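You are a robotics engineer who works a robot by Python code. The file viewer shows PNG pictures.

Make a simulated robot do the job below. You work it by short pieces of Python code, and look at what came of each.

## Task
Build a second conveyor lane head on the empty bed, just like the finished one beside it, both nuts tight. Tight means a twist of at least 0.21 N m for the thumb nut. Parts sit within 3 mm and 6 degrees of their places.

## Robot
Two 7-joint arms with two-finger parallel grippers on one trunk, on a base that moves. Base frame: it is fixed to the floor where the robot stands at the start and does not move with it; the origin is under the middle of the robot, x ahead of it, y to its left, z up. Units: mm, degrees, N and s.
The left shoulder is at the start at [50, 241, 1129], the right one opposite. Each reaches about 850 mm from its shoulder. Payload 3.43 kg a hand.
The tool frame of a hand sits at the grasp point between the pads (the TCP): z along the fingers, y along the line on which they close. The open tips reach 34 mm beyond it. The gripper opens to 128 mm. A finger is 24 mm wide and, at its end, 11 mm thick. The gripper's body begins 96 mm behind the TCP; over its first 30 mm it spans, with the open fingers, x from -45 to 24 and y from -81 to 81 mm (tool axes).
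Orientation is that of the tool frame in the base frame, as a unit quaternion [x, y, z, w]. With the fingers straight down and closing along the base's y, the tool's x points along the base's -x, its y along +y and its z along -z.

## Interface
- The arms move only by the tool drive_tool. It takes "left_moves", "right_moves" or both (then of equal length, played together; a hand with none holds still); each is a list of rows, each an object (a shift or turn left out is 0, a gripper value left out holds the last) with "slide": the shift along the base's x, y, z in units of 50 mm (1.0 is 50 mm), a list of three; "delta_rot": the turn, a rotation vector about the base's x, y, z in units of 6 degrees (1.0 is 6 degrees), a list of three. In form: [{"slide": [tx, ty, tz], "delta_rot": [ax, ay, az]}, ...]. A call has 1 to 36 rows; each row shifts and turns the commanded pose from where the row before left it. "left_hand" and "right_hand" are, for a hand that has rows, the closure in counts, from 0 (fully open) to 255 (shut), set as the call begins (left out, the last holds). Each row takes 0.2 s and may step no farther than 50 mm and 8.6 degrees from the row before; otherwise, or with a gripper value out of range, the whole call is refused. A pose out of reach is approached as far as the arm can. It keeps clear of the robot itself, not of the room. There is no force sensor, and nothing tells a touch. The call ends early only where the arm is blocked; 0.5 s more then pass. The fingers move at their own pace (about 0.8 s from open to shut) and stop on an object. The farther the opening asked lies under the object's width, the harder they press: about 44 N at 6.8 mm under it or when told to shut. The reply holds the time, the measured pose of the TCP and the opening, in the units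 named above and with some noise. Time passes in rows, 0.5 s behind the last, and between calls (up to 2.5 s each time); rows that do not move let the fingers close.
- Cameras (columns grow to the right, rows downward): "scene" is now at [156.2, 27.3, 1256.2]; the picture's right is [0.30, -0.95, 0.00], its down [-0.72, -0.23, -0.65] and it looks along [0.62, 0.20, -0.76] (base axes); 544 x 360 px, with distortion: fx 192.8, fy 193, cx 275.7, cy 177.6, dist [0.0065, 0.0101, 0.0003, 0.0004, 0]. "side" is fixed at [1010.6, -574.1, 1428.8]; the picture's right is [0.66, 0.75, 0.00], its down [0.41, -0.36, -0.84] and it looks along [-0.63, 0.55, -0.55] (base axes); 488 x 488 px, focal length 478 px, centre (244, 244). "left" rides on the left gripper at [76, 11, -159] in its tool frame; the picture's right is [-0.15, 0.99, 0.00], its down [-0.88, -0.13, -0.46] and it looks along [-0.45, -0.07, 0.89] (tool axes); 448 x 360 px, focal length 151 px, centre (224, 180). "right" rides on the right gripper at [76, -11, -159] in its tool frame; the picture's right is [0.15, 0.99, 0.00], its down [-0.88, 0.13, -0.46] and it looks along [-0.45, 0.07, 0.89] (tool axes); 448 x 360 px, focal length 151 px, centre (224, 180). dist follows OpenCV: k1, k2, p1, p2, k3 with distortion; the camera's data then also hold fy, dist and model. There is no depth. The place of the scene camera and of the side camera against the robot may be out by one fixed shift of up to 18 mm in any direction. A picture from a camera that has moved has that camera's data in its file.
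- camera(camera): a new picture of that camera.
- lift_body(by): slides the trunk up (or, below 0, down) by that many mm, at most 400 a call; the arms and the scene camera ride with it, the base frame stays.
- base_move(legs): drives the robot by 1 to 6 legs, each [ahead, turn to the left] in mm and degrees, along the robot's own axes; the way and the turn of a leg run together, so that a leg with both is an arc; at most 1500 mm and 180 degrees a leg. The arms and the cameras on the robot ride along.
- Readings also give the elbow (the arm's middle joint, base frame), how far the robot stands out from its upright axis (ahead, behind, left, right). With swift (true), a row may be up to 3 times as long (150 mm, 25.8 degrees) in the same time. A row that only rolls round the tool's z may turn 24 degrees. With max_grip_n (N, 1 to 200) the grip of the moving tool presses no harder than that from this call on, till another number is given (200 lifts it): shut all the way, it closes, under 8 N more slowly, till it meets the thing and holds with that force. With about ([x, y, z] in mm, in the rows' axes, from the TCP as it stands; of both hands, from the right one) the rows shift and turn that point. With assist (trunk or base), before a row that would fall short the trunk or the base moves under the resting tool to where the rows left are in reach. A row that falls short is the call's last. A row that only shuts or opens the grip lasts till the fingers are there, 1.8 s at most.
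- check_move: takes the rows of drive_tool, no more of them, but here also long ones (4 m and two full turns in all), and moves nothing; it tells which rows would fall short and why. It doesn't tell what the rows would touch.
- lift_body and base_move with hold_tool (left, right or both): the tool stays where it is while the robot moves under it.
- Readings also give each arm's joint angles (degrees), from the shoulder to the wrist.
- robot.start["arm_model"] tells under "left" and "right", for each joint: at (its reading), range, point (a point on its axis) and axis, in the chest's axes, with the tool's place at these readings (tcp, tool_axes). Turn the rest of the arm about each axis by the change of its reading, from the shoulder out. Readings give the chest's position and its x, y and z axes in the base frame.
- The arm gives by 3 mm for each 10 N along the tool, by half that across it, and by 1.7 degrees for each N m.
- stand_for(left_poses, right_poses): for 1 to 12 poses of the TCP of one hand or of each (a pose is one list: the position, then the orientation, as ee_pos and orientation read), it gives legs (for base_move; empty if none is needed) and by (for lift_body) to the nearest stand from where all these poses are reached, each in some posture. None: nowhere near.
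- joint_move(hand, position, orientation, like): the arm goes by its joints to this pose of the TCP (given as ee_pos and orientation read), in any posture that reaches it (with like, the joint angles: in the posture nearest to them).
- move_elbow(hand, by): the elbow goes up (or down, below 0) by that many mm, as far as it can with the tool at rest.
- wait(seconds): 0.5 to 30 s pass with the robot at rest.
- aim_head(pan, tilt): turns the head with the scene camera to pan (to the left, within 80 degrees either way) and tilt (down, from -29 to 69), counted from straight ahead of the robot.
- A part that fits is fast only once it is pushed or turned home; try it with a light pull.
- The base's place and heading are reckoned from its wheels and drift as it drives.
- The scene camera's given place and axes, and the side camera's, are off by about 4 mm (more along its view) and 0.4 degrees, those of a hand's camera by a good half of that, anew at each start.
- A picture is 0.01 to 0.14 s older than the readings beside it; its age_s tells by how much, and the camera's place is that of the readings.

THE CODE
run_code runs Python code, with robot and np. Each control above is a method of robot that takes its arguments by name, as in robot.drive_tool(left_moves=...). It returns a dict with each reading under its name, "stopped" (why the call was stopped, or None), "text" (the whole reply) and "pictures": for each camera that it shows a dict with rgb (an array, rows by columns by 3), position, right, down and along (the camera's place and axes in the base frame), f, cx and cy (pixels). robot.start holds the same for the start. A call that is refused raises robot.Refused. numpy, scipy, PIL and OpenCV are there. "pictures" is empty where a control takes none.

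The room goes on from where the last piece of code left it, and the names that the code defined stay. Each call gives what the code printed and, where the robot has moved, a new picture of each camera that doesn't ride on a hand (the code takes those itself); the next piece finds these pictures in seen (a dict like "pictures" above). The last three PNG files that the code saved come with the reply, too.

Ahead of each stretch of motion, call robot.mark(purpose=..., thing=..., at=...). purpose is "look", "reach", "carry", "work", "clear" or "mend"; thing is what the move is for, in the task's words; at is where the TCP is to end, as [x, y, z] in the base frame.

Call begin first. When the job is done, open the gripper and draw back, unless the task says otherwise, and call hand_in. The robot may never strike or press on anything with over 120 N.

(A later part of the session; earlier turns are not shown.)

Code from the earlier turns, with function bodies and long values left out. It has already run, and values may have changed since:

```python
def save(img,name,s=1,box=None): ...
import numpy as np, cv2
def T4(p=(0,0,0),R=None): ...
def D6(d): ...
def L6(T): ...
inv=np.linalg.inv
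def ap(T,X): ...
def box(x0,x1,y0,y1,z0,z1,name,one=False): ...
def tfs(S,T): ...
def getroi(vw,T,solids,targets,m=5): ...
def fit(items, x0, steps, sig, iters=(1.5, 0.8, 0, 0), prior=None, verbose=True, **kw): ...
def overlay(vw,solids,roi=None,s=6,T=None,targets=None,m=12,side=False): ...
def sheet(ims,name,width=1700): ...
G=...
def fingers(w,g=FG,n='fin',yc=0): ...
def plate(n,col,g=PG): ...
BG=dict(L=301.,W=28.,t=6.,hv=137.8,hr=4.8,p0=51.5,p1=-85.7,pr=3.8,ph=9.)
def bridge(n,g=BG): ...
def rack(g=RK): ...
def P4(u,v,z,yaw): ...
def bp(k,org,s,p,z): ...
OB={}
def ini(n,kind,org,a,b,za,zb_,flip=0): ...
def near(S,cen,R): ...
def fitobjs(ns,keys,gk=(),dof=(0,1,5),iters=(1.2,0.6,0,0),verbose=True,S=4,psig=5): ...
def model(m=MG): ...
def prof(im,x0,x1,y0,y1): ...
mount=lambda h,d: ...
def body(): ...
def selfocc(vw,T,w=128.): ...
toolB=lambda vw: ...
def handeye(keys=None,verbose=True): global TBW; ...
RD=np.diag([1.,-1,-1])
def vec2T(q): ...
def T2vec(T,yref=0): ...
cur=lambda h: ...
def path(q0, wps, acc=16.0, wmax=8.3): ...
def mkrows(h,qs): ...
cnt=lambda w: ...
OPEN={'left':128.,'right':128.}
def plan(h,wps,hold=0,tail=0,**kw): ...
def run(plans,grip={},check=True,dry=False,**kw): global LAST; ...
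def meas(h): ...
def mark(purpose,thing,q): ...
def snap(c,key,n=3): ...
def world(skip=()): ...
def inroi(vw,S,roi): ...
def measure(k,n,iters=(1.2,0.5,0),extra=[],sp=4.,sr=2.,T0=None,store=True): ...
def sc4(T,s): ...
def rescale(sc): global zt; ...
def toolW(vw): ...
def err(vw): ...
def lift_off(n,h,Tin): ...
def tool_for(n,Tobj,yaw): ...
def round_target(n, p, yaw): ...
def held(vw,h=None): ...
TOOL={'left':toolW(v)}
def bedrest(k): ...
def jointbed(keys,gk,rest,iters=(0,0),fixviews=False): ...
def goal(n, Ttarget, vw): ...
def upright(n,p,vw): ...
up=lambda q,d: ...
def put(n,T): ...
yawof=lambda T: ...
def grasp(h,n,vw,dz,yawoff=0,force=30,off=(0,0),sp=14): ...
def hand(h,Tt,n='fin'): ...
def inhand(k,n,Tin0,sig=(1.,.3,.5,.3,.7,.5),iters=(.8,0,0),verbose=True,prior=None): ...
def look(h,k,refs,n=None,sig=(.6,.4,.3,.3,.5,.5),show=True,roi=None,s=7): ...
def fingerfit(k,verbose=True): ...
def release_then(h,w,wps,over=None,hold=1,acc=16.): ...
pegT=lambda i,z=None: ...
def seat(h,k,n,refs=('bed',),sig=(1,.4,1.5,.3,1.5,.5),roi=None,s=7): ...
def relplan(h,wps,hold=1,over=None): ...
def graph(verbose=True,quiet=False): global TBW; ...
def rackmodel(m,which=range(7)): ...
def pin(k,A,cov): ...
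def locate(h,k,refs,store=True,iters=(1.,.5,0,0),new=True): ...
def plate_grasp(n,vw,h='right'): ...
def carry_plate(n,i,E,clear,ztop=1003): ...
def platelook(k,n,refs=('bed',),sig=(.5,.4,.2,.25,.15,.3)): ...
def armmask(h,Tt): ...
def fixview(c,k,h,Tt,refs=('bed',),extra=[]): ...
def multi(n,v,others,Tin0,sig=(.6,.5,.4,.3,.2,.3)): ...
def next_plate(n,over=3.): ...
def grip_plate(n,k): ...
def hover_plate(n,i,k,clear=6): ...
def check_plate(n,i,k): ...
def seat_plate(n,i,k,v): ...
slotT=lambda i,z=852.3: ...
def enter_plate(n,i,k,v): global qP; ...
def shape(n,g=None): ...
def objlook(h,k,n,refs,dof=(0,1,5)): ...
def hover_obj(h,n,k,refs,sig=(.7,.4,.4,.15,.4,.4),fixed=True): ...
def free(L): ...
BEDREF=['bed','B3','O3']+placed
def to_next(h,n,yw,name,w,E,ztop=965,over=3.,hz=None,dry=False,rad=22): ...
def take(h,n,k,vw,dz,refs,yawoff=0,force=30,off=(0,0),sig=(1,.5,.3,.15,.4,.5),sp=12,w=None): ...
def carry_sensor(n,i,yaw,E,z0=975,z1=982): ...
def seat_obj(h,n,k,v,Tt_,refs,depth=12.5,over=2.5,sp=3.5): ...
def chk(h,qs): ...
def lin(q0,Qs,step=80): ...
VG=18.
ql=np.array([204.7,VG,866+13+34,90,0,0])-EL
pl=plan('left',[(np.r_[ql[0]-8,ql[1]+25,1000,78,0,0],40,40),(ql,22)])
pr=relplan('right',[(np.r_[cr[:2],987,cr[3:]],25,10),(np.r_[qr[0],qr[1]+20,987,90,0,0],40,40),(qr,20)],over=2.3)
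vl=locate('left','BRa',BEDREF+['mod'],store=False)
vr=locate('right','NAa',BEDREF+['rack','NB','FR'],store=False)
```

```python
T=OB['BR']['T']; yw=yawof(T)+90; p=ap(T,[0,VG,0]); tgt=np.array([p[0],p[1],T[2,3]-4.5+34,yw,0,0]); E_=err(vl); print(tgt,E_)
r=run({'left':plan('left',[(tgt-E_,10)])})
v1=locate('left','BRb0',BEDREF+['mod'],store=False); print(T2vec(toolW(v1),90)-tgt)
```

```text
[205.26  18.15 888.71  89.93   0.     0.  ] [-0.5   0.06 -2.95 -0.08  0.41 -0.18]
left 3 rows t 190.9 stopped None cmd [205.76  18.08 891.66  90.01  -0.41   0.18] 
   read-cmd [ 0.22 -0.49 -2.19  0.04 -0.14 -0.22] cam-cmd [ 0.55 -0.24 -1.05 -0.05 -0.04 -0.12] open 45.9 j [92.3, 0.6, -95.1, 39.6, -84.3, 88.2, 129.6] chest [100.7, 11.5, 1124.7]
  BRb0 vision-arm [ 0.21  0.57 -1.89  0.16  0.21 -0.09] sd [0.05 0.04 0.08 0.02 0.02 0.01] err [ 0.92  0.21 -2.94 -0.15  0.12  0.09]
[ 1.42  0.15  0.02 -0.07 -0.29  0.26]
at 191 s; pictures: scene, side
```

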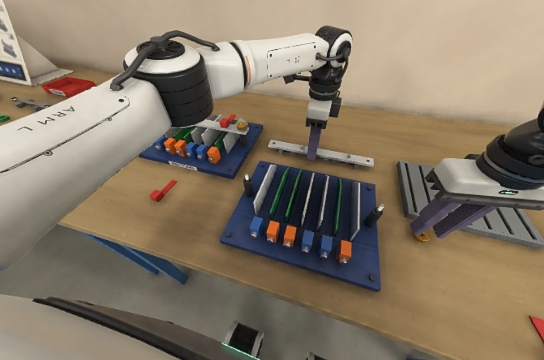

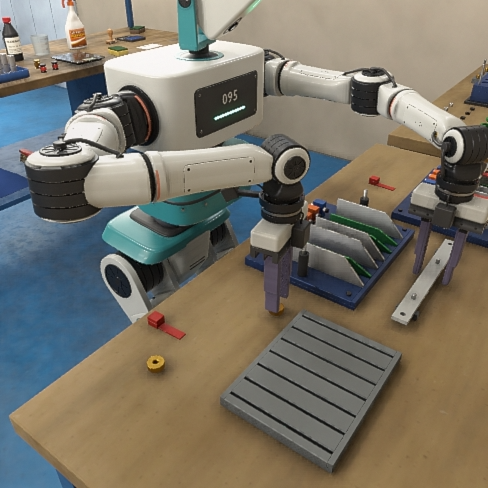

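```python
c=cur('left'); c[0]-=1.3
r=run({'left':[c,c]},grip={'left':0},max_grip_n=44)
if OPEN['left']>30: r=run({'left':plan('left',[],hold=1)},grip={'left':0})
vl=locate('left','BRb',BEDREF+['mod'],store=False)
Tin=inv(toolW(vl))@OB['BR']['T']; print(Tin[:3,3],L6(T4(R=RD)@Tin)[3:])
lift_off('BR','left',Tin); Tin=inhand('BRb','BR',Tin,sig=(1,1,.5,.2,.2,.3)); OB['BR']['Tin']=Tin; TOOL['left']=toolW(vl)
print(L6(toolW(vl)@Tin))
sheet([overlay(vl,world()+held(vl,'left')+hand('left',toolW(vl)),roi=(130,20,330,260),s=4,side=True)],'a.png',1900)
```

```text
left 2 rows t 192.0 stopped None cmd [204.46  18.08 891.66  90.01  -0.41   0.18] 
   read-cmd [-0.12 -1.85 -1.89  0.04  0.04 -0.08] cam-cmd [-1.03  0.27 -0.47 -0.05 -0.02 -0.11] open 27.0 j [92.4, 1.2, -95.1, 41.0, -84.3, 88.2, 130.3] chest [100.7, 11.4, 1124.7]
  BRb vision-arm [ 0.76  0.02 -1.57  0.25  0.11 -0.1 ] sd [0.04 0.04 0.08 0.02 0.02 0.01] err [-0.19  0.09 -2.04 -0.15  0.23 -0.01]
[-17.93   1.1   30.47] [  0.01  -0.27 -89.93]
 fit [-1.03  0.93 -0.82 -0.03  0.01  0.05] sd [0.06 0.09 0.27 0.13 0.16 0.03] last 0.19 [(5.8, 2230)]
 in hand BR [-17.     0.08  31.29] rot [ -0.01  -0.24 -89.87]
[204.21   1.08 858.39  -0.03   0.01  -0.02]
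at 192 s; pictures: scene, side, a.png
```

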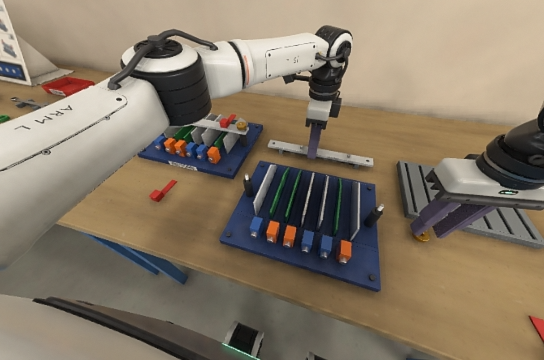

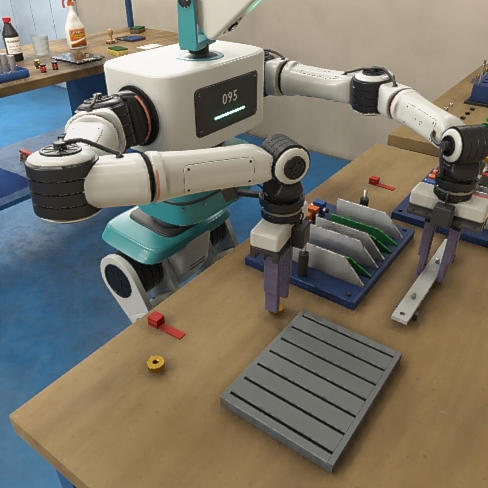

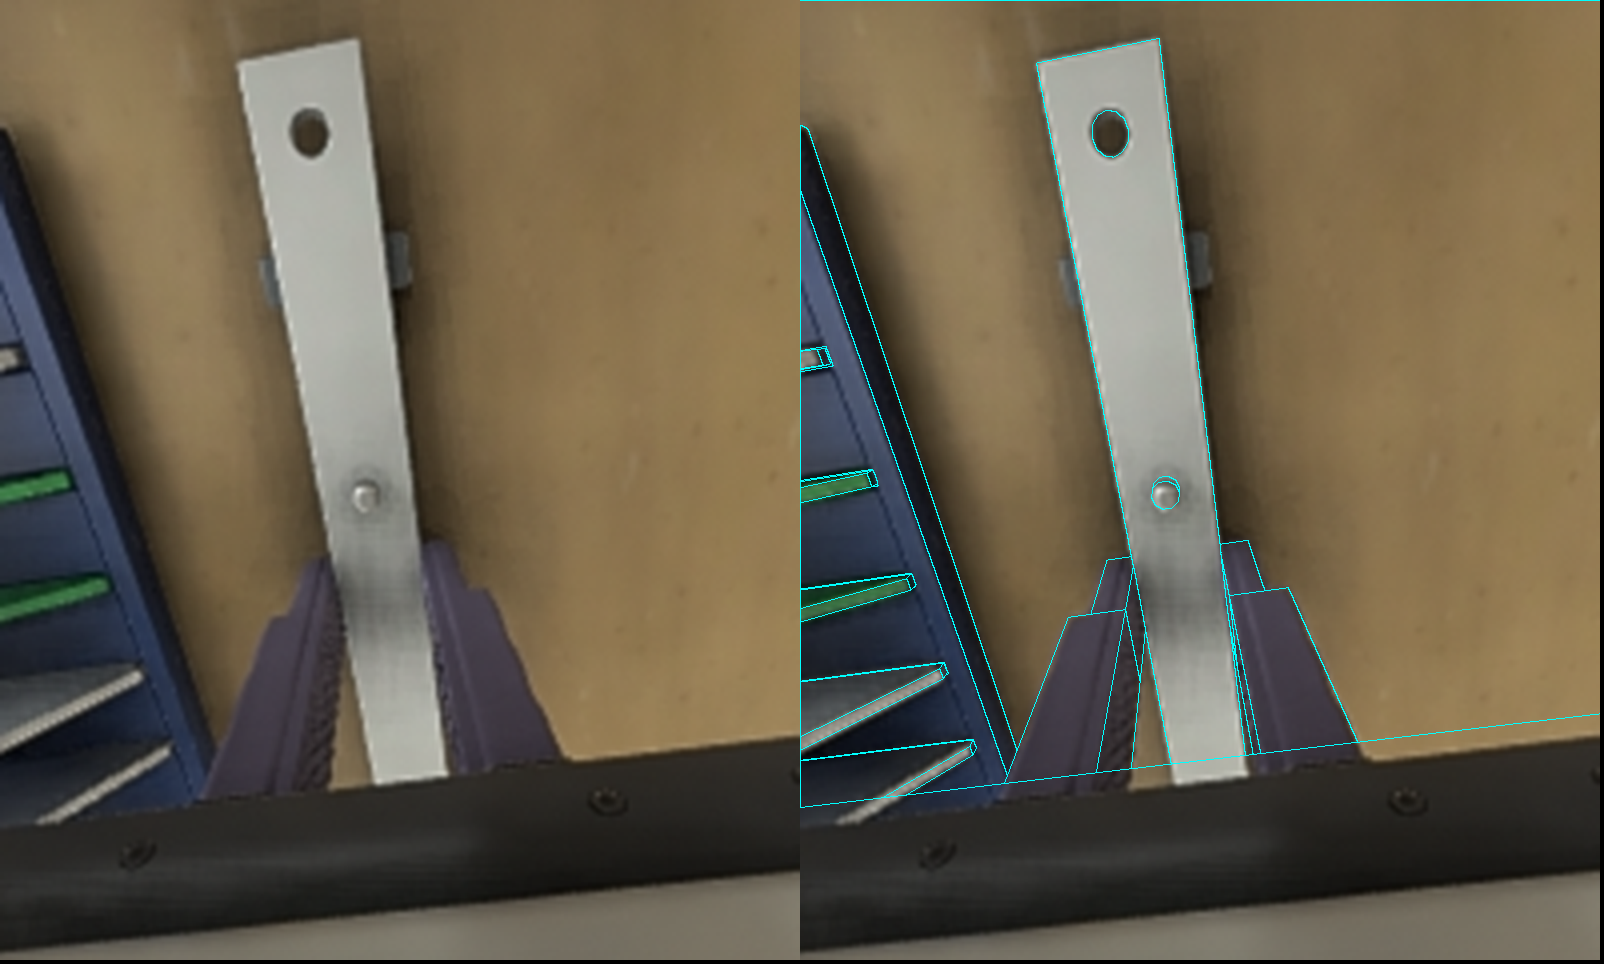

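```python
q=T2vec(P4(G['qu'],0,913.5,0)@inv(OB['BR']['Tin']),90); print(q)
mark('carry','bridge',q); c=cur('left')
r=run({'left':plan('left',[(up(c,60),22,30),(np.r_[c[0]-40,c[1],985,c[3],0,0],30)],acc=12)})
vl=locate('left','BRc0',BEDREF+['mod'],store=False); Tt=toolW(vl)
Sx=tfs(shape('BR'),Tt@OB['BR']['Tin'])
o=[fixview('scene','BRc0s','left',Tt,extra=Sx),snap('side','BRc0d')]
Tm=multi('BR',vl,o,OB['BR']['Tin'],sig=(.5,.7,.5,1,.3,.2))
S=world()+tfs(shape('BR'),Tt@Tm)+hand('left',Tt)
sheet([overlay(vl,S,roi=(150,20,300,230),s=3,side=True)]+[overlay(x_,S,targets=('BR_',),s=5,side=True,m=8) for x_ in o],'a.png',1900)
```

```text
[  4.92  17.08 944.74  89.87  -0.15   0.16]
left 7 rows t 193.8 stopped None cmd [164.46  18.08 985.    90.01   0.     0.  ] 
   read-cmd [ 1.09 -0.48 -2.18 -0.05  0.1  -0.12] cam-cmd [ 0.59  1.86 -2.53  0.12  0.19 -0.13] open 27.0 j [101.6, 7.3, -91.7, 56.0, -80.6, 96.3, 139.8] chest [100.9, 11.5, 1124.7]
  BRc0 vision-arm [ 0.15 -0.93  0.14 -0.2   0.03 -0.05] sd [0.06 0.03 0.07 0.02 0.02 0.01] err [ 0.77  1.08 -2.39  0.07 -0.01 -0.1 ]
 fit [-0.13 -0.57  0.67  0.38 -0.32 -0.07] sd [0.03 0.05 0.06 0.03 0.12 0.01] last 0.12 [(5.2, 2240), (4.0, 1613), (5.2, 1451)]
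  multi: in hand [-17.52  -0.01  30.62] [  0.04  -0.79 -89.94] at [165.29   1.64 951.99   0.52  -0.58   0.13]
at 194 s; pictures: scene, side, a.png
```

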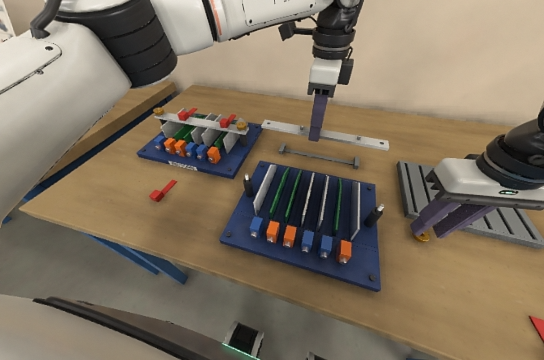

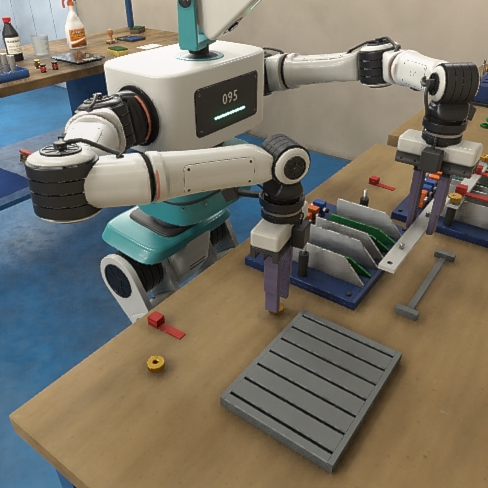

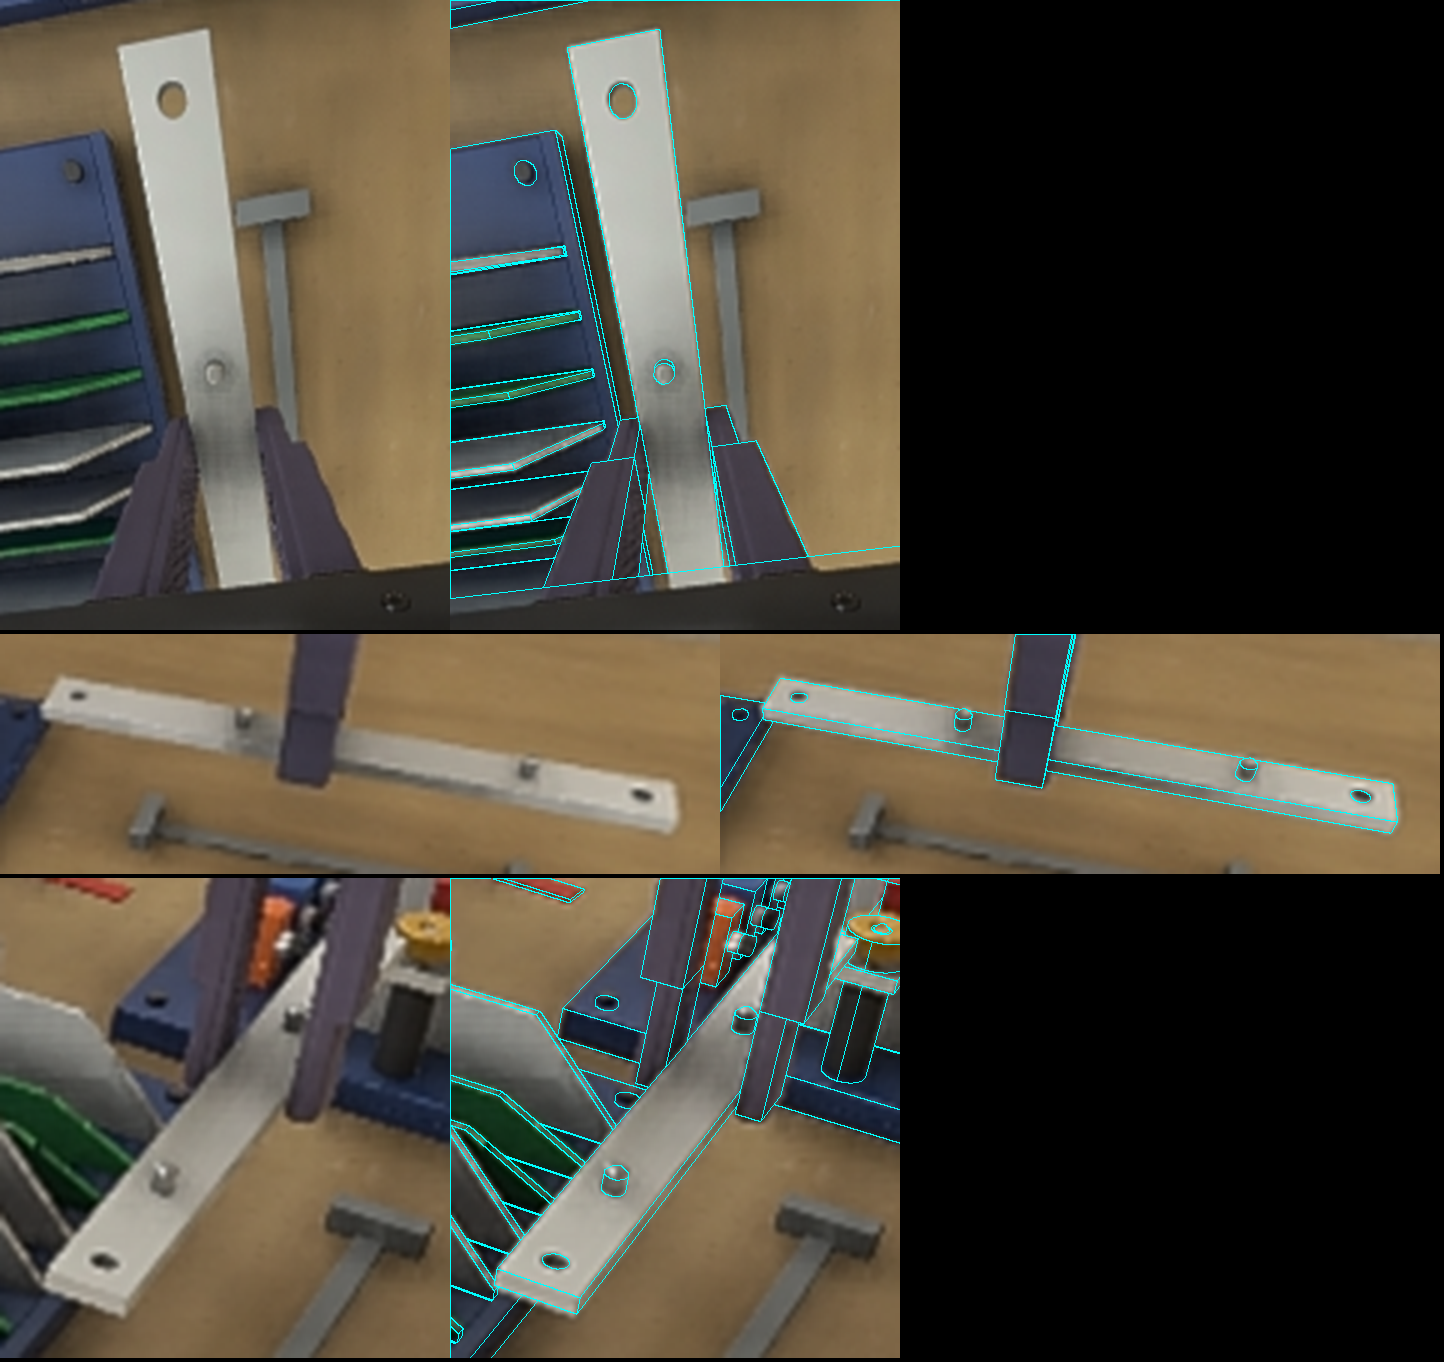

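```python
OB['BR']['Tin']=Tm
q=T2vec(P4(G['qu'],0,913.5,0)@inv(Tm),90); q[4]=-.3; q[5]=0; E_=err(vl); E_[3:]=0; E_[2]=-1.5; print(q)
c=cur('left'); hv=up(q-E_,945.5-913.5)
r=run({'left':plan('left',[(np.r_[hv[0]+12,hv[1],c[2],hv[3:]],32,10),(hv,12)],acc=12)})
def bridge_look(k,sig=(.5,.7,.5,.5,.3,.2)):
    vl=locate('left',k,BEDREF+['mod'],store=False); Tt=toolW(vl)
    vr=locate('right',k+'r',BEDREF+['rack','NA'],store=False)
    Sx=tfs(shape('BR'),Tt@OB['BR']['Tin'])
    o=[vr,fixview('scene',k+'s','left',Tt,extra=Sx),snap('side',k+'d')]
    return vl,o
vl,o=bridge_look('BRc'); Tt=toolW(vl)
S=world()+tfs(shape('BR'),Tt@OB['BR']['Tin'])+hand('left',Tt)
sheet([overlay(vl,S,roi=(150,20,300,230),s=3,side=True),overlay(o[0],S,roi=(270,130,448,250),s=4,side=True)]+[overlay(x_,S,targets=('BR_',),s=4,side=True,m=8) for x_ in o[1:]],'a.png',1900)
```

```text
[  5.15  17.8  943.96  89.94  -0.3    0.  ]
left 8 rows t 195.8 stopped None cmd [  4.39  16.72 977.46  89.94  -0.3    0.  ] 
   read-cmd [-1.47 -1.98 -2.86  0.26  0.25  0.06] cam-cmd [ 0.31 -1.28 -3.3   0.23  0.21  0.11] open 27.0 j [103.4, 21.8, -89.0, 102.1, -76.5, 93.1, 171.7] chest [100.8, 11.5, 1124.7]
  BRc vision-arm [-0.11  0.86  0.81 -0.04 -0.18 -0.14] sd [0.06 0.02 0.05 0.02 0.04 0.01] err [ 0.06 -0.39 -2.49  0.09  0.17 -0.07]
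  BRcr vision-arm [-0.46  0.24 -1.25  0.35 -0.2   0.13] sd [0.03 0.03 0.02 0.01 0.02 0.01] err [ 0.37 -1.91 -2.07  0.11  0.3  -0.07]
at 196 s; pictures: scene, side, a.png
```

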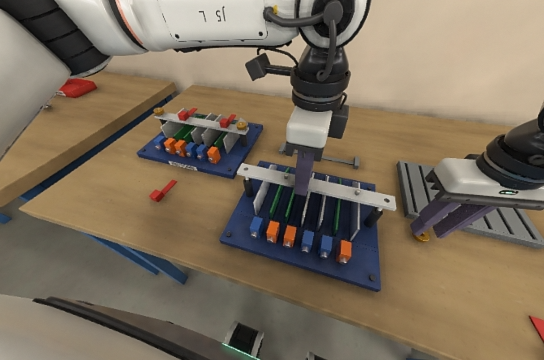

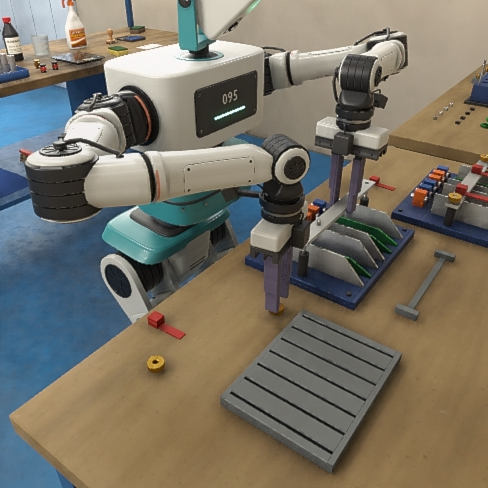

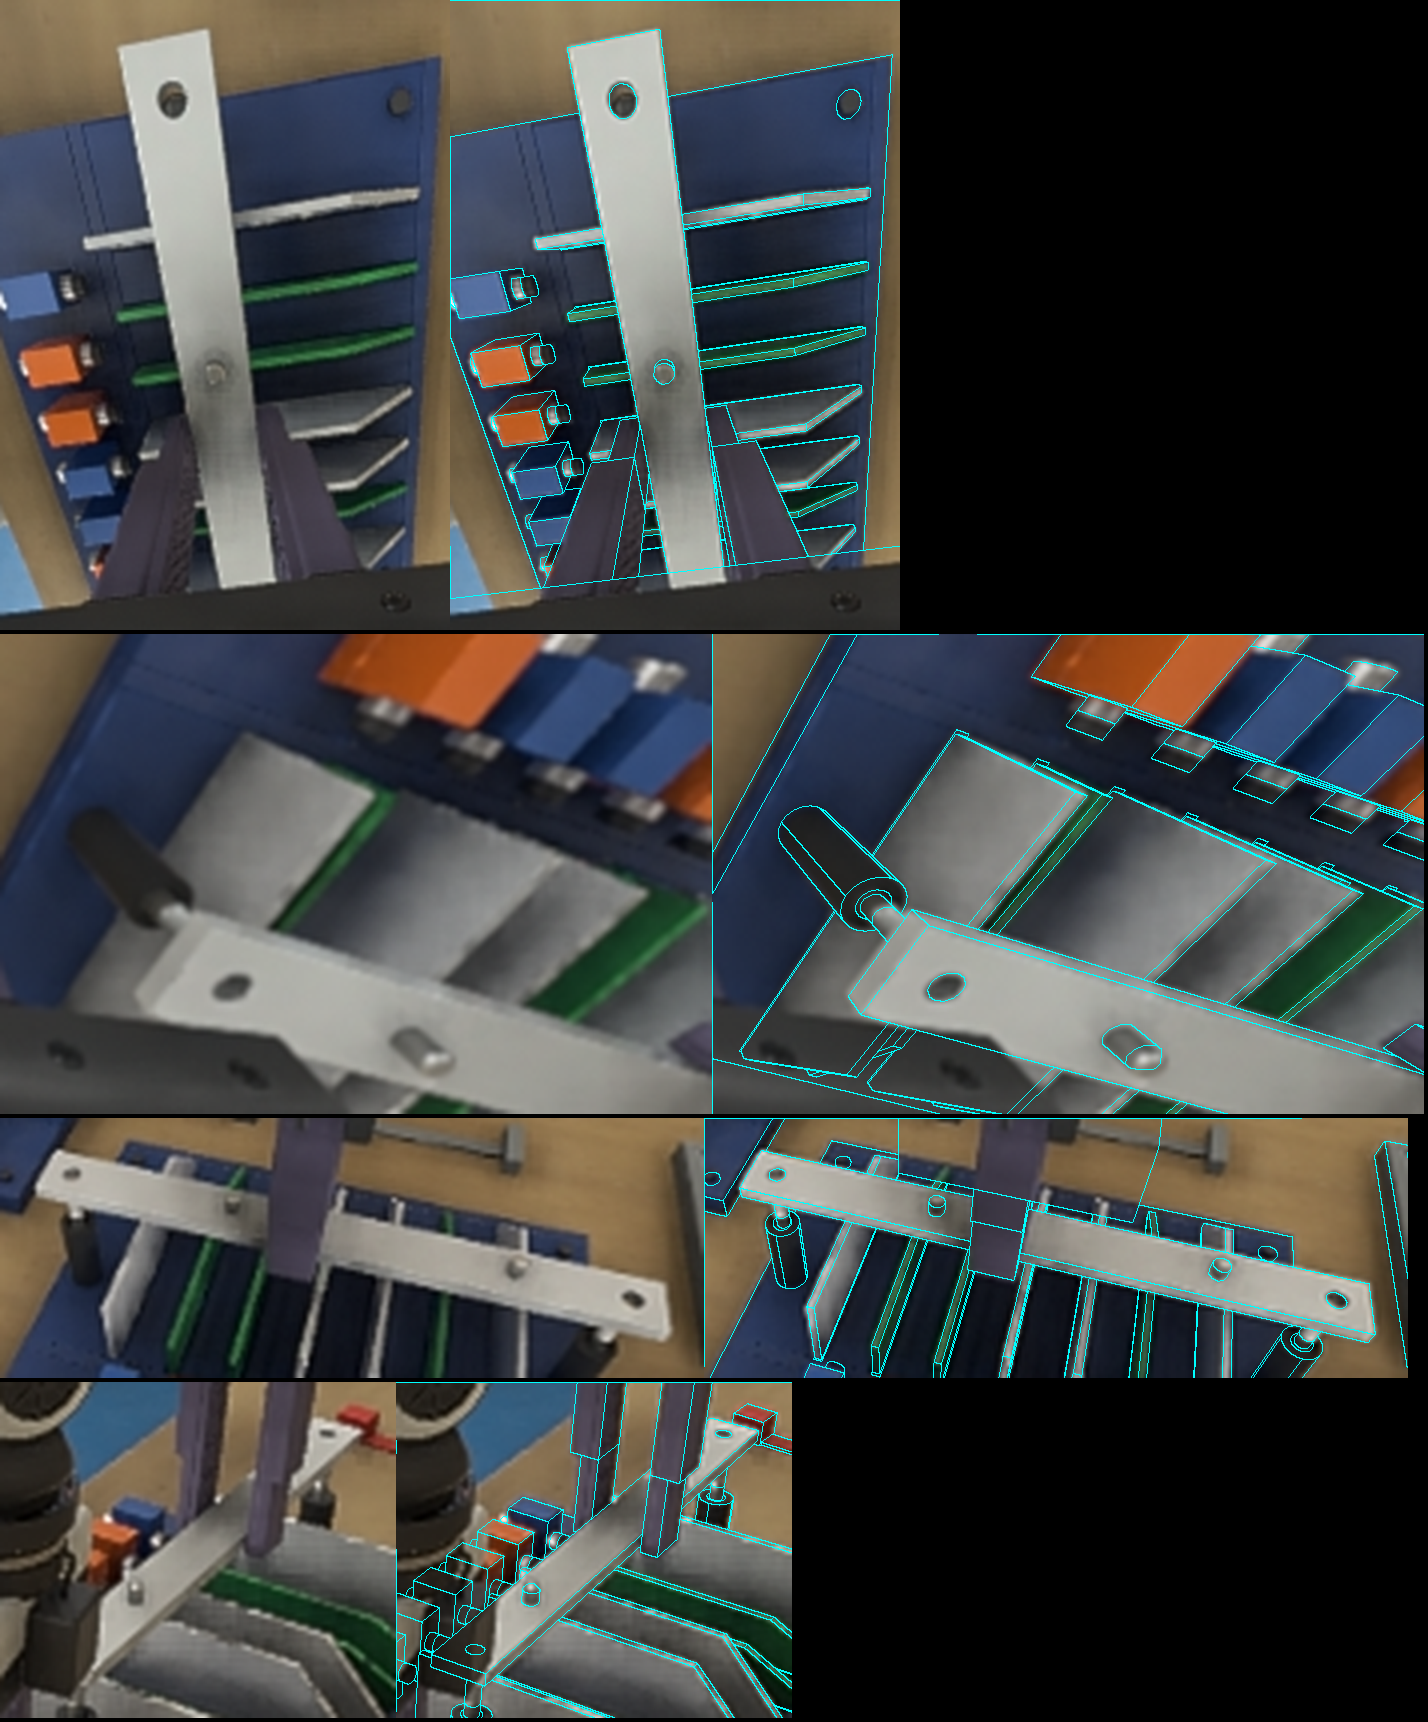

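```python
def refit_cam(vw,refs,extra,h=None,sig=(1.5,1.5,1.5,.2,.2,.2)):
    T0=vw.T.copy(); A=T4([0,0,900]); base=inroi(vw,world()+extra,(-30,-30,580,400))
    def build(x):
        T=A@D6(x)@inv(A)@T0; return T,base+selfocc(vw,T)
    x,cov=fit([(vw,build,tuple(r+'_' for r in refs))],np.zeros(6),[.4,.4,.6,.2,.2,.15],list(sig),iters=(.5,0,0),verbose=False,S=3); vw.T=build(x)[0]; print('  cam',vw.name,x)
def bridge_fit(vl,o,use=(0,1,2),sig=(1,1,1,.6,.3,.3)):
    Tt=toolW(vl); Tb=Tt@OB['BR']['Tin']; loc=shape('BR'); items=[]; A=T4([0,0,3])
    for i,vw in enumerate([vl]+o):
        if i not in use: continue
        roi=getroi(vw,vw.T,tfs(loc,Tb),('BR_',),10); base=inroi(vw,world()+tfs(body(),Tt),roi)+tfs(fingers(BG['W'],n='xf'),Tt)
        if vw.name=='right': base+=tfs([box(-45,36,-84,40,-130,-92,'xb')],toolW(vw))
        if vw.name=='side': base+=armmask('right',TOOL['right'])
        def build(x,vw=vw,base=base): return vw.T,tfs(loc,Tb@A@D6(x)@inv(A))+base
        items.append((vw,build,('BR_',)))
    x,cov=fit(items,np.zeros(6),[.35]*3+[.15,.8,.15],list(sig),iters=(.4,0,0),S=4,verbose=False); T=Tb@A@D6(x)@inv(A)
    print(use,L6(T),'holes',ap(T,np.array([[0,137.,0],[0,-137.,0]])).round(2).tolist()); return T
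Sx=tfs(shape('BR'),Tt@OB['BR']['Tin'])+hand('left',Tt,'xf')
refit_cam(o[0],BEDREF+['NA'],Sx+tfs([box(-45,36,-84,40,-130,-92,'xb')],toolW(o[0])))
refit_cam(o[1],BEDREF,Sx)
print(L6(Tt@OB['BR']['Tin']))
for use in [(0,),(1,),(2,),(0,1),(0,1,2)]: Tb_=bridge_fit(vl,o,use)
S=world()+tfs(shape('BR'),Tb_)+hand('left',Tt)
sheet([overlay(vl,S,roi=(190,35,230,70),s=20,side=True),overlay(o[0],S,roi=(280,170,380,240),s=9,side=True)],'a.png',1900)
```

```text
cam right [-0.23 -0.36  0.38  0.01 -0.17 -0.02]
  cam scene [-0.03 -0.05  0.04  0.03 -0.04 -0.01]
[  4.48  -1.26 944.39   0.4   -0.54   0.09]
(0,) [  4.61  -0.9  944.83  -0.3   -0.51   0.15] holes [[4.25, 136.1, 944.12], [4.97, -137.9, 945.54]]
(1,) [  4.14  -2.7  945.54   0.39  -0.44   0.02] holes [[4.08, 134.3, 946.48], [4.2, -139.7, 944.59]]
(2,) [  3.69  -1.24 945.46   0.44  -0.57   0.16] holes [[3.29, 135.75, 946.51], [4.08, -138.24, 944.41]]
(0, 1) [  4.61  -1.28 944.44   0.42  -1.02   0.1 ] holes [[4.37, 135.71, 945.45], [4.84, -138.28, 943.43]]
(0, 1, 2) [  4.59  -1.3  944.47   0.41  -0.98   0.09] holes [[4.36, 135.69, 945.46], [4.82, -138.3, 943.48]]
at 196 s; pictures: a.png
```

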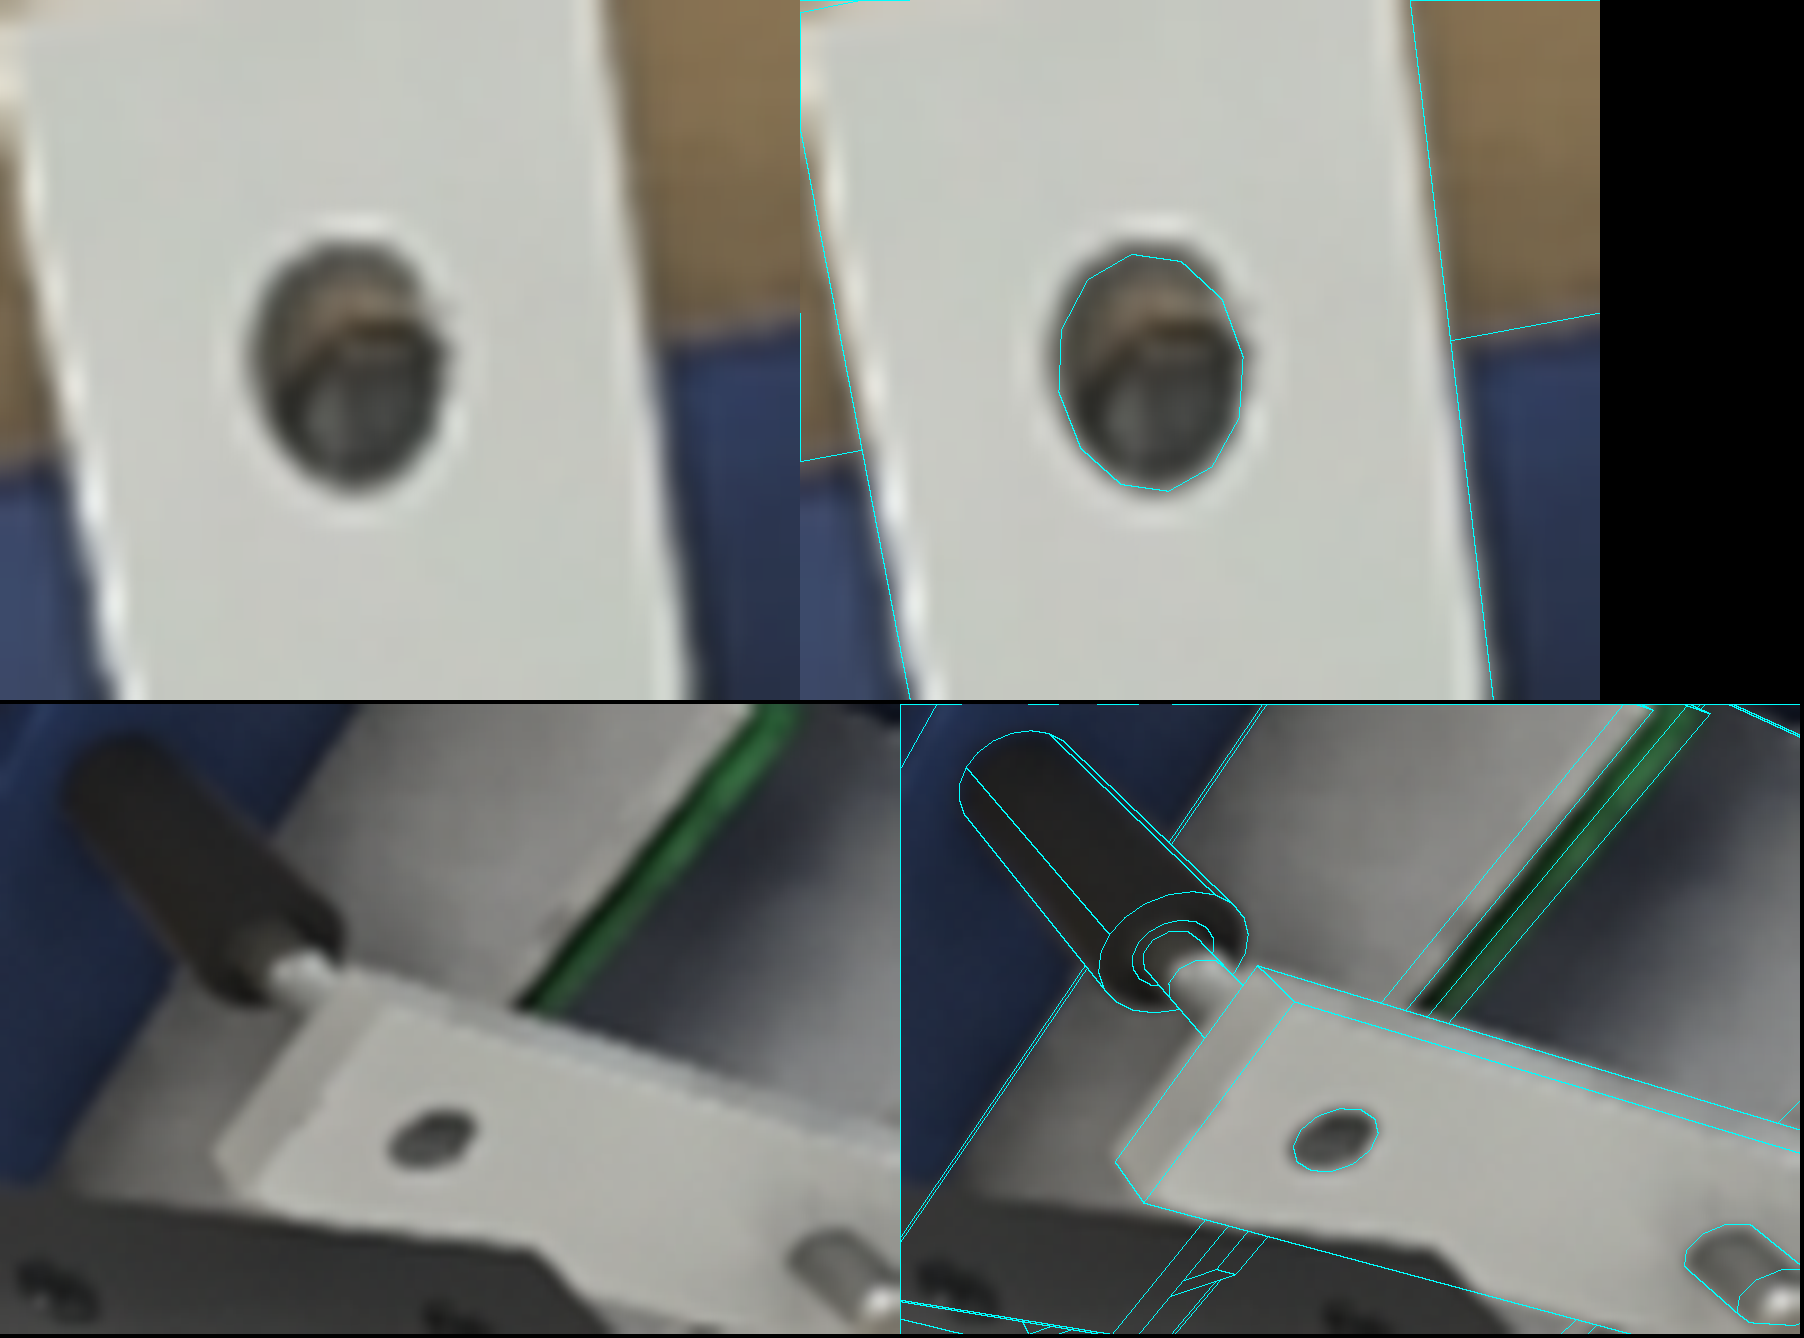

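```python
def backproj(vw,px,z):
    d=vw.T[:3,:3]@np.array([(px[0]-vw.cx)/vw.f,(px[1]-vw.cy)/vw.fy,1]); o_=vw.T[:3,3]; return o_+d*(z-o_[2])/d[2]
def prj(vw,p):
    c_=ap(inv(vw.T),np.array(p,float)); return np.array([vw.f*c_[0]/c_[2]+vw.cx,vw.fy*c_[1]/c_[2]+vw.cy])
print(prj(vl,ap(Tb_,[0,137,6.66])),'overlay hole centre ~',190+(1150-800)/20,35+372/20)
print('post tip pred',prj(vl,[4.87,137.04,938]))
dd=prj(vl,ap(Tb_,[0,137,6.66]))-np.array([190+350/20,35+372/20])
print('hole',backproj(vl,np.array([190+347/20,35+367/20])+dd,952),'post',backproj(vl,np.array([190+365/20,35+407/20])+dd,938))
c=cur('left'); d=np.array([.3,1.15,0,-.08,-.3,0]); 
qs=plan('left',[(up(c+d,-2),3,1),(up(c+d,-33),4)]); run({'left':qs},dry=True)
```

```text
[207.51  53.64] overlay hole centre ~ 207.5 53.6
post tip pred [209.14  55.71]
hole [  4.14 135.88 952.  ] post [  4.02 137.43 938.  ]
9 rows: every row is in reach
at 196 s; pictures: scene, side
```

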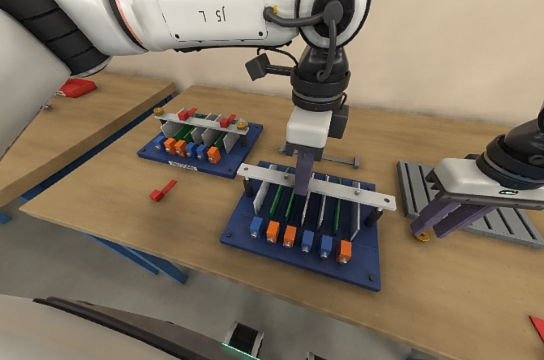

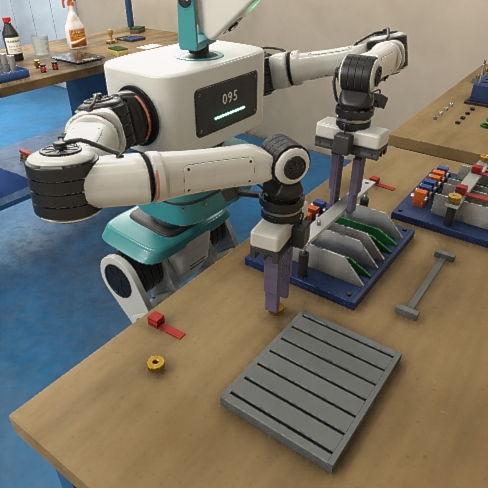

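```python
OB['BR']['Tin']=inv(Tt)@Tb_
c=cur('left'); d=np.array([.3,1.4,-3.2,-.08,-.3,0])
r=run({'left':plan('left',[(c+d,4)])})
vl,o=bridge_look('BRd'); Tt=toolW(vl)
Sx=tfs(shape('BR'),Tt@OB['BR']['Tin'])+hand('left',Tt,'xf')
refit_cam(o[0],BEDREF+['NA'],Sx+tfs([box(-45,36,-84,40,-130,-92,'xb')],toolW(o[0])))
print(L6(Tt@OB['BR']['Tin']))
for use in [(1,),(0,1,2)]: Tb_=bridge_fit(vl,o,use)
S=world()+tfs(shape('BR'),Tb_)+hand('left',Tt)
sheet([overlay(vl,S,roi=(190,35,230,70),s=20,side=True),overlay(o[0],S,roi=(280,170,380,240),s=9,side=True)],'a.png',1900)
```

```text
left 2 rows t 196.3 stopped None cmd [  4.69  18.12 974.26  89.86  -0.6   -0.  ] 
   read-cmd [ 0.76 -1.3  -1.87  0.34  0.05 -0.05] cam-cmd [-0.55 -0.21 -1.9   0.26  0.05  0.04] open 27.0 j [103.1, 22.4, -89.1, 102.5, -77.0, 92.6, 171.4] chest [100.8, 11.6, 1124.7]
  BRd vision-arm [ 1.24  0.13 -0.2   0.03 -0.35 -0.08] sd [0.05 0.02 0.05 0.02 0.03 0.01] err [ 0.41 -0.1  -2.1   0.17  0.08 -0.31]
  BRdr vision-arm [-0.39  0.23 -1.19  0.36 -0.25  0.14] sd [0.03 0.03 0.02 0.01 0.02 0.01] err [ 0.36 -1.72 -2.    0.14  0.3  -0.13]
  cam right [-0.23 -0.21  0.24  0.03 -0.15 -0.01]
[  5.37   0.17 941.79   0.02  -1.22   0.1 ]
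(1,) [  5.1   -0.36 943.04   0.32  -0.96   0.16] holes [[4.7, 136.64, 943.8], [5.49, -137.35, 942.28]]
(0, 1, 2) [  5.46   0.16 941.92   0.01  -1.35   0.14] holes [[5.12, 137.16, 941.93], [5.8, -136.84, 941.91]]
at 196 s; pictures: scene, side, a.png
```

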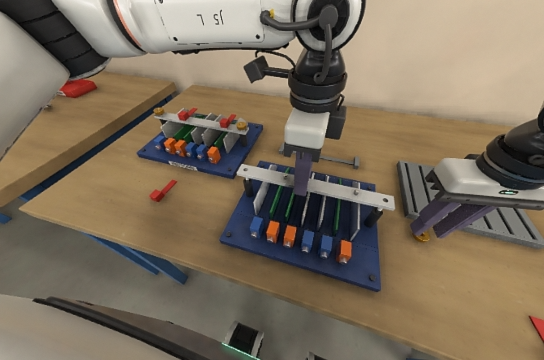

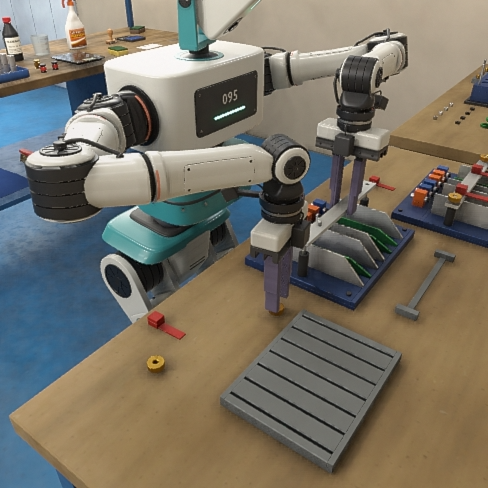

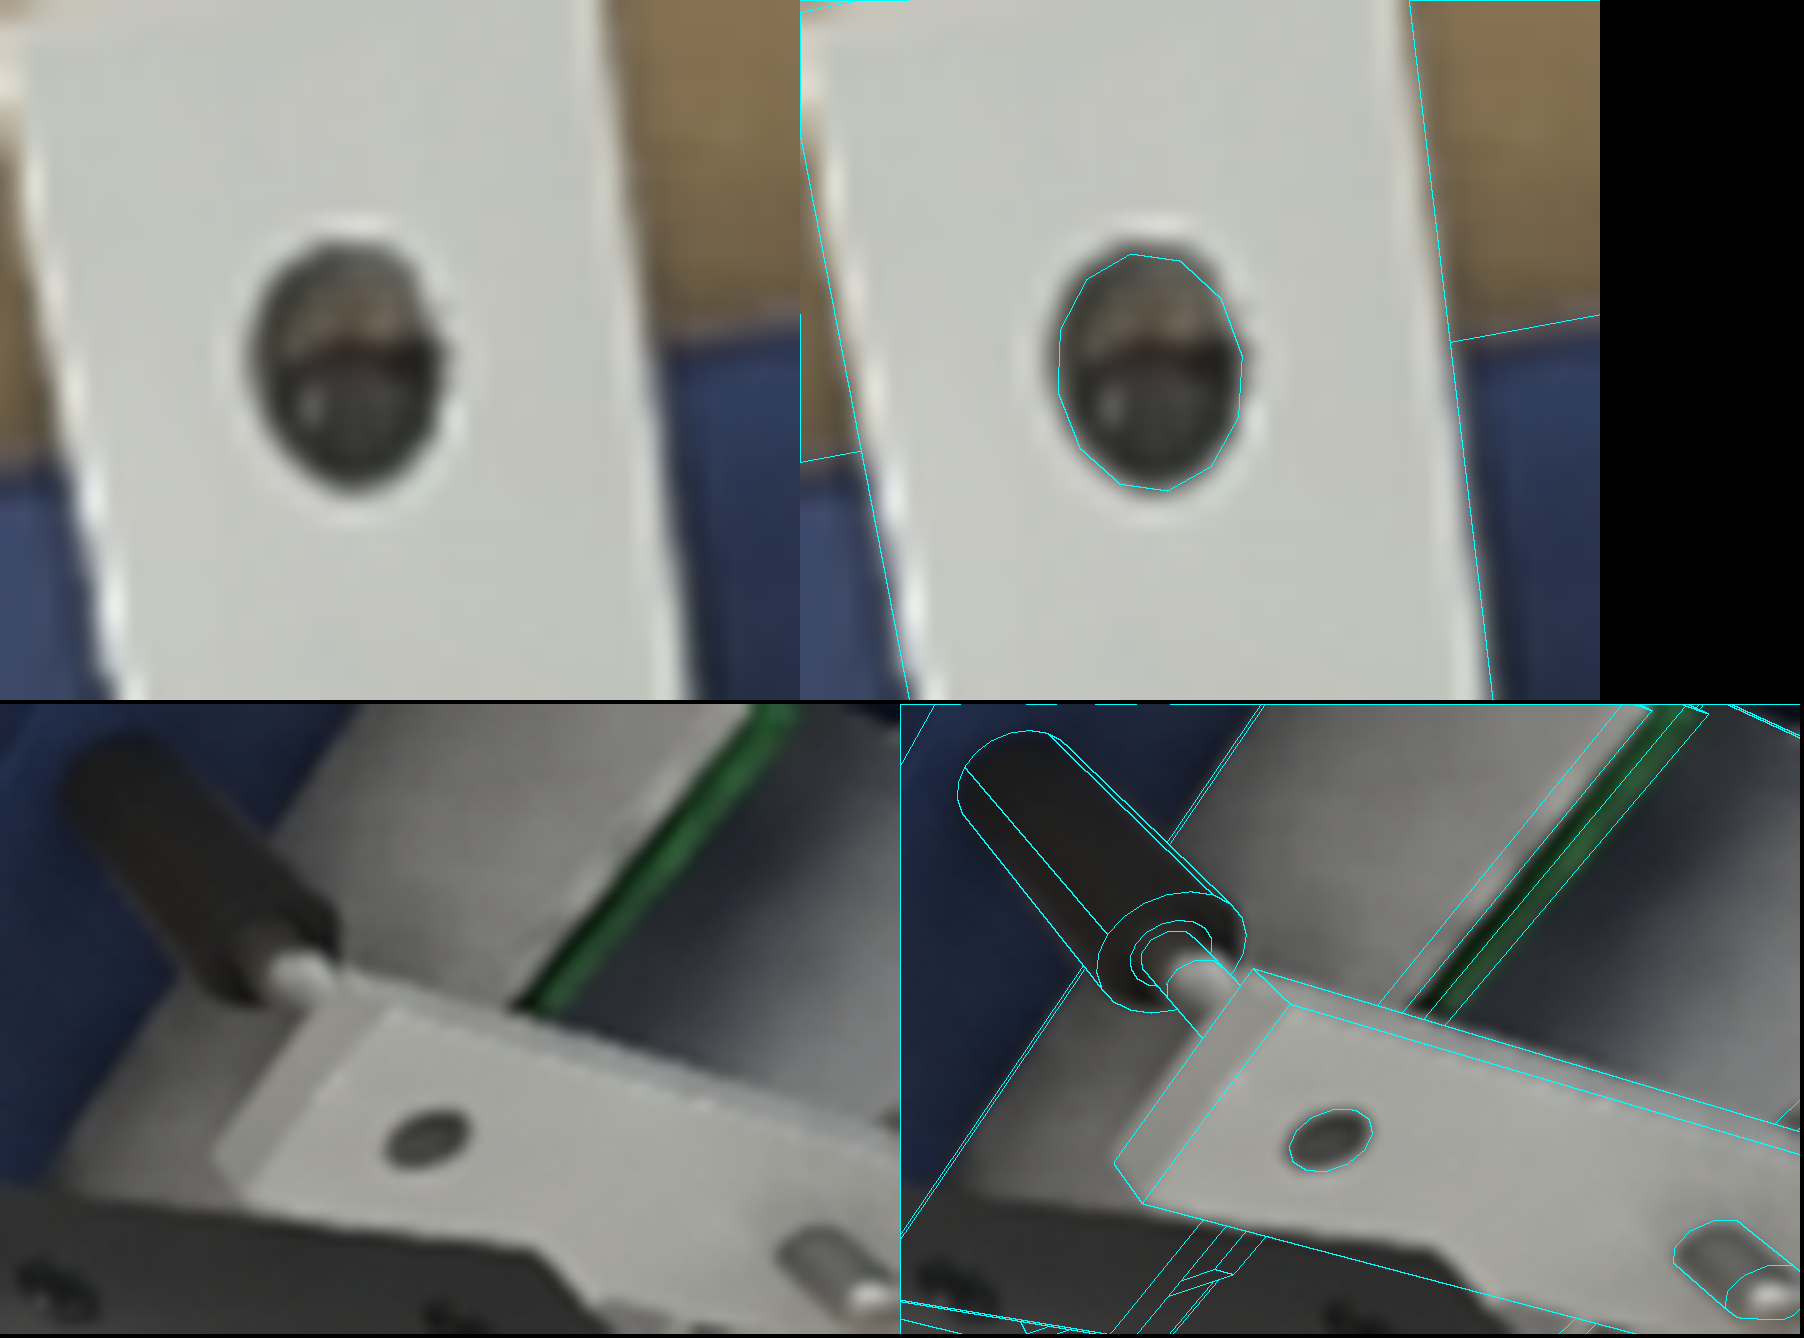

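```python
c=cur('left'); d=np.array([-.45,-.05,0,-.13,0,0])
r=run({'left':plan('left',[(up(c+d,-1.2),2,.5),(up(c+d,-10),3)])})
vl,o=bridge_look('BRe'); Tt=toolW(vl)
print(L6(Tt@OB['BR']['Tin']))
Tb_=bridge_fit(vl,o,(0,1,2),sig=(1,1,2,1.5,.3,.3))
S=world()+tfs(shape('BR'),Tb_)+hand('left',Tt)
sheet([overlay(vl,S,roi=(190,35,230,70),s=20,side=True),overlay(o[0],S,roi=(280,170,380,240),s=9,side=True)],'a.png',1900)
```

```text
left 4 rows t 197.4 stopped None cmd [  4.24  18.07 964.26  89.73  -0.6    0.  ] 
   read-cmd [-0.76 -0.4  -2.67 -0.1   0.14  0.03] cam-cmd [ 0.44 -0.01 -2.96 -0.03  0.03  0.1 ] open 27.0 j [102.1, 22.6, -89.8, 103.2, -78.1, 91.6, 171.3] chest [100.8, 11.5, 1124.7]
  BRe vision-arm [ 0.12  0.34  0.18  0.06 -0.26 -0.14] sd [0.05 0.02 0.05 0.02 0.03 0.01] err [ 0.35  0.29 -2.79 -0.17  0.09 -0.16]
  BRer vision-arm [-0.46  0.21 -1.16  0.35 -0.25  0.13] sd [0.03 0.03 0.02 0.01 0.02 0.01] err [ 0.35 -1.85 -2.08  0.12  0.29 -0.12]
[  4.63   0.52 931.09   0.02  -1.07  -0.37]
(0, 1, 2) [  4.76   0.47 931.15   0.04  -1.33  -0.32] holes [[5.54, 137.47, 931.25], [3.99, -136.52, 931.06]]
at 197 s; pictures: scene, side, a.png
```

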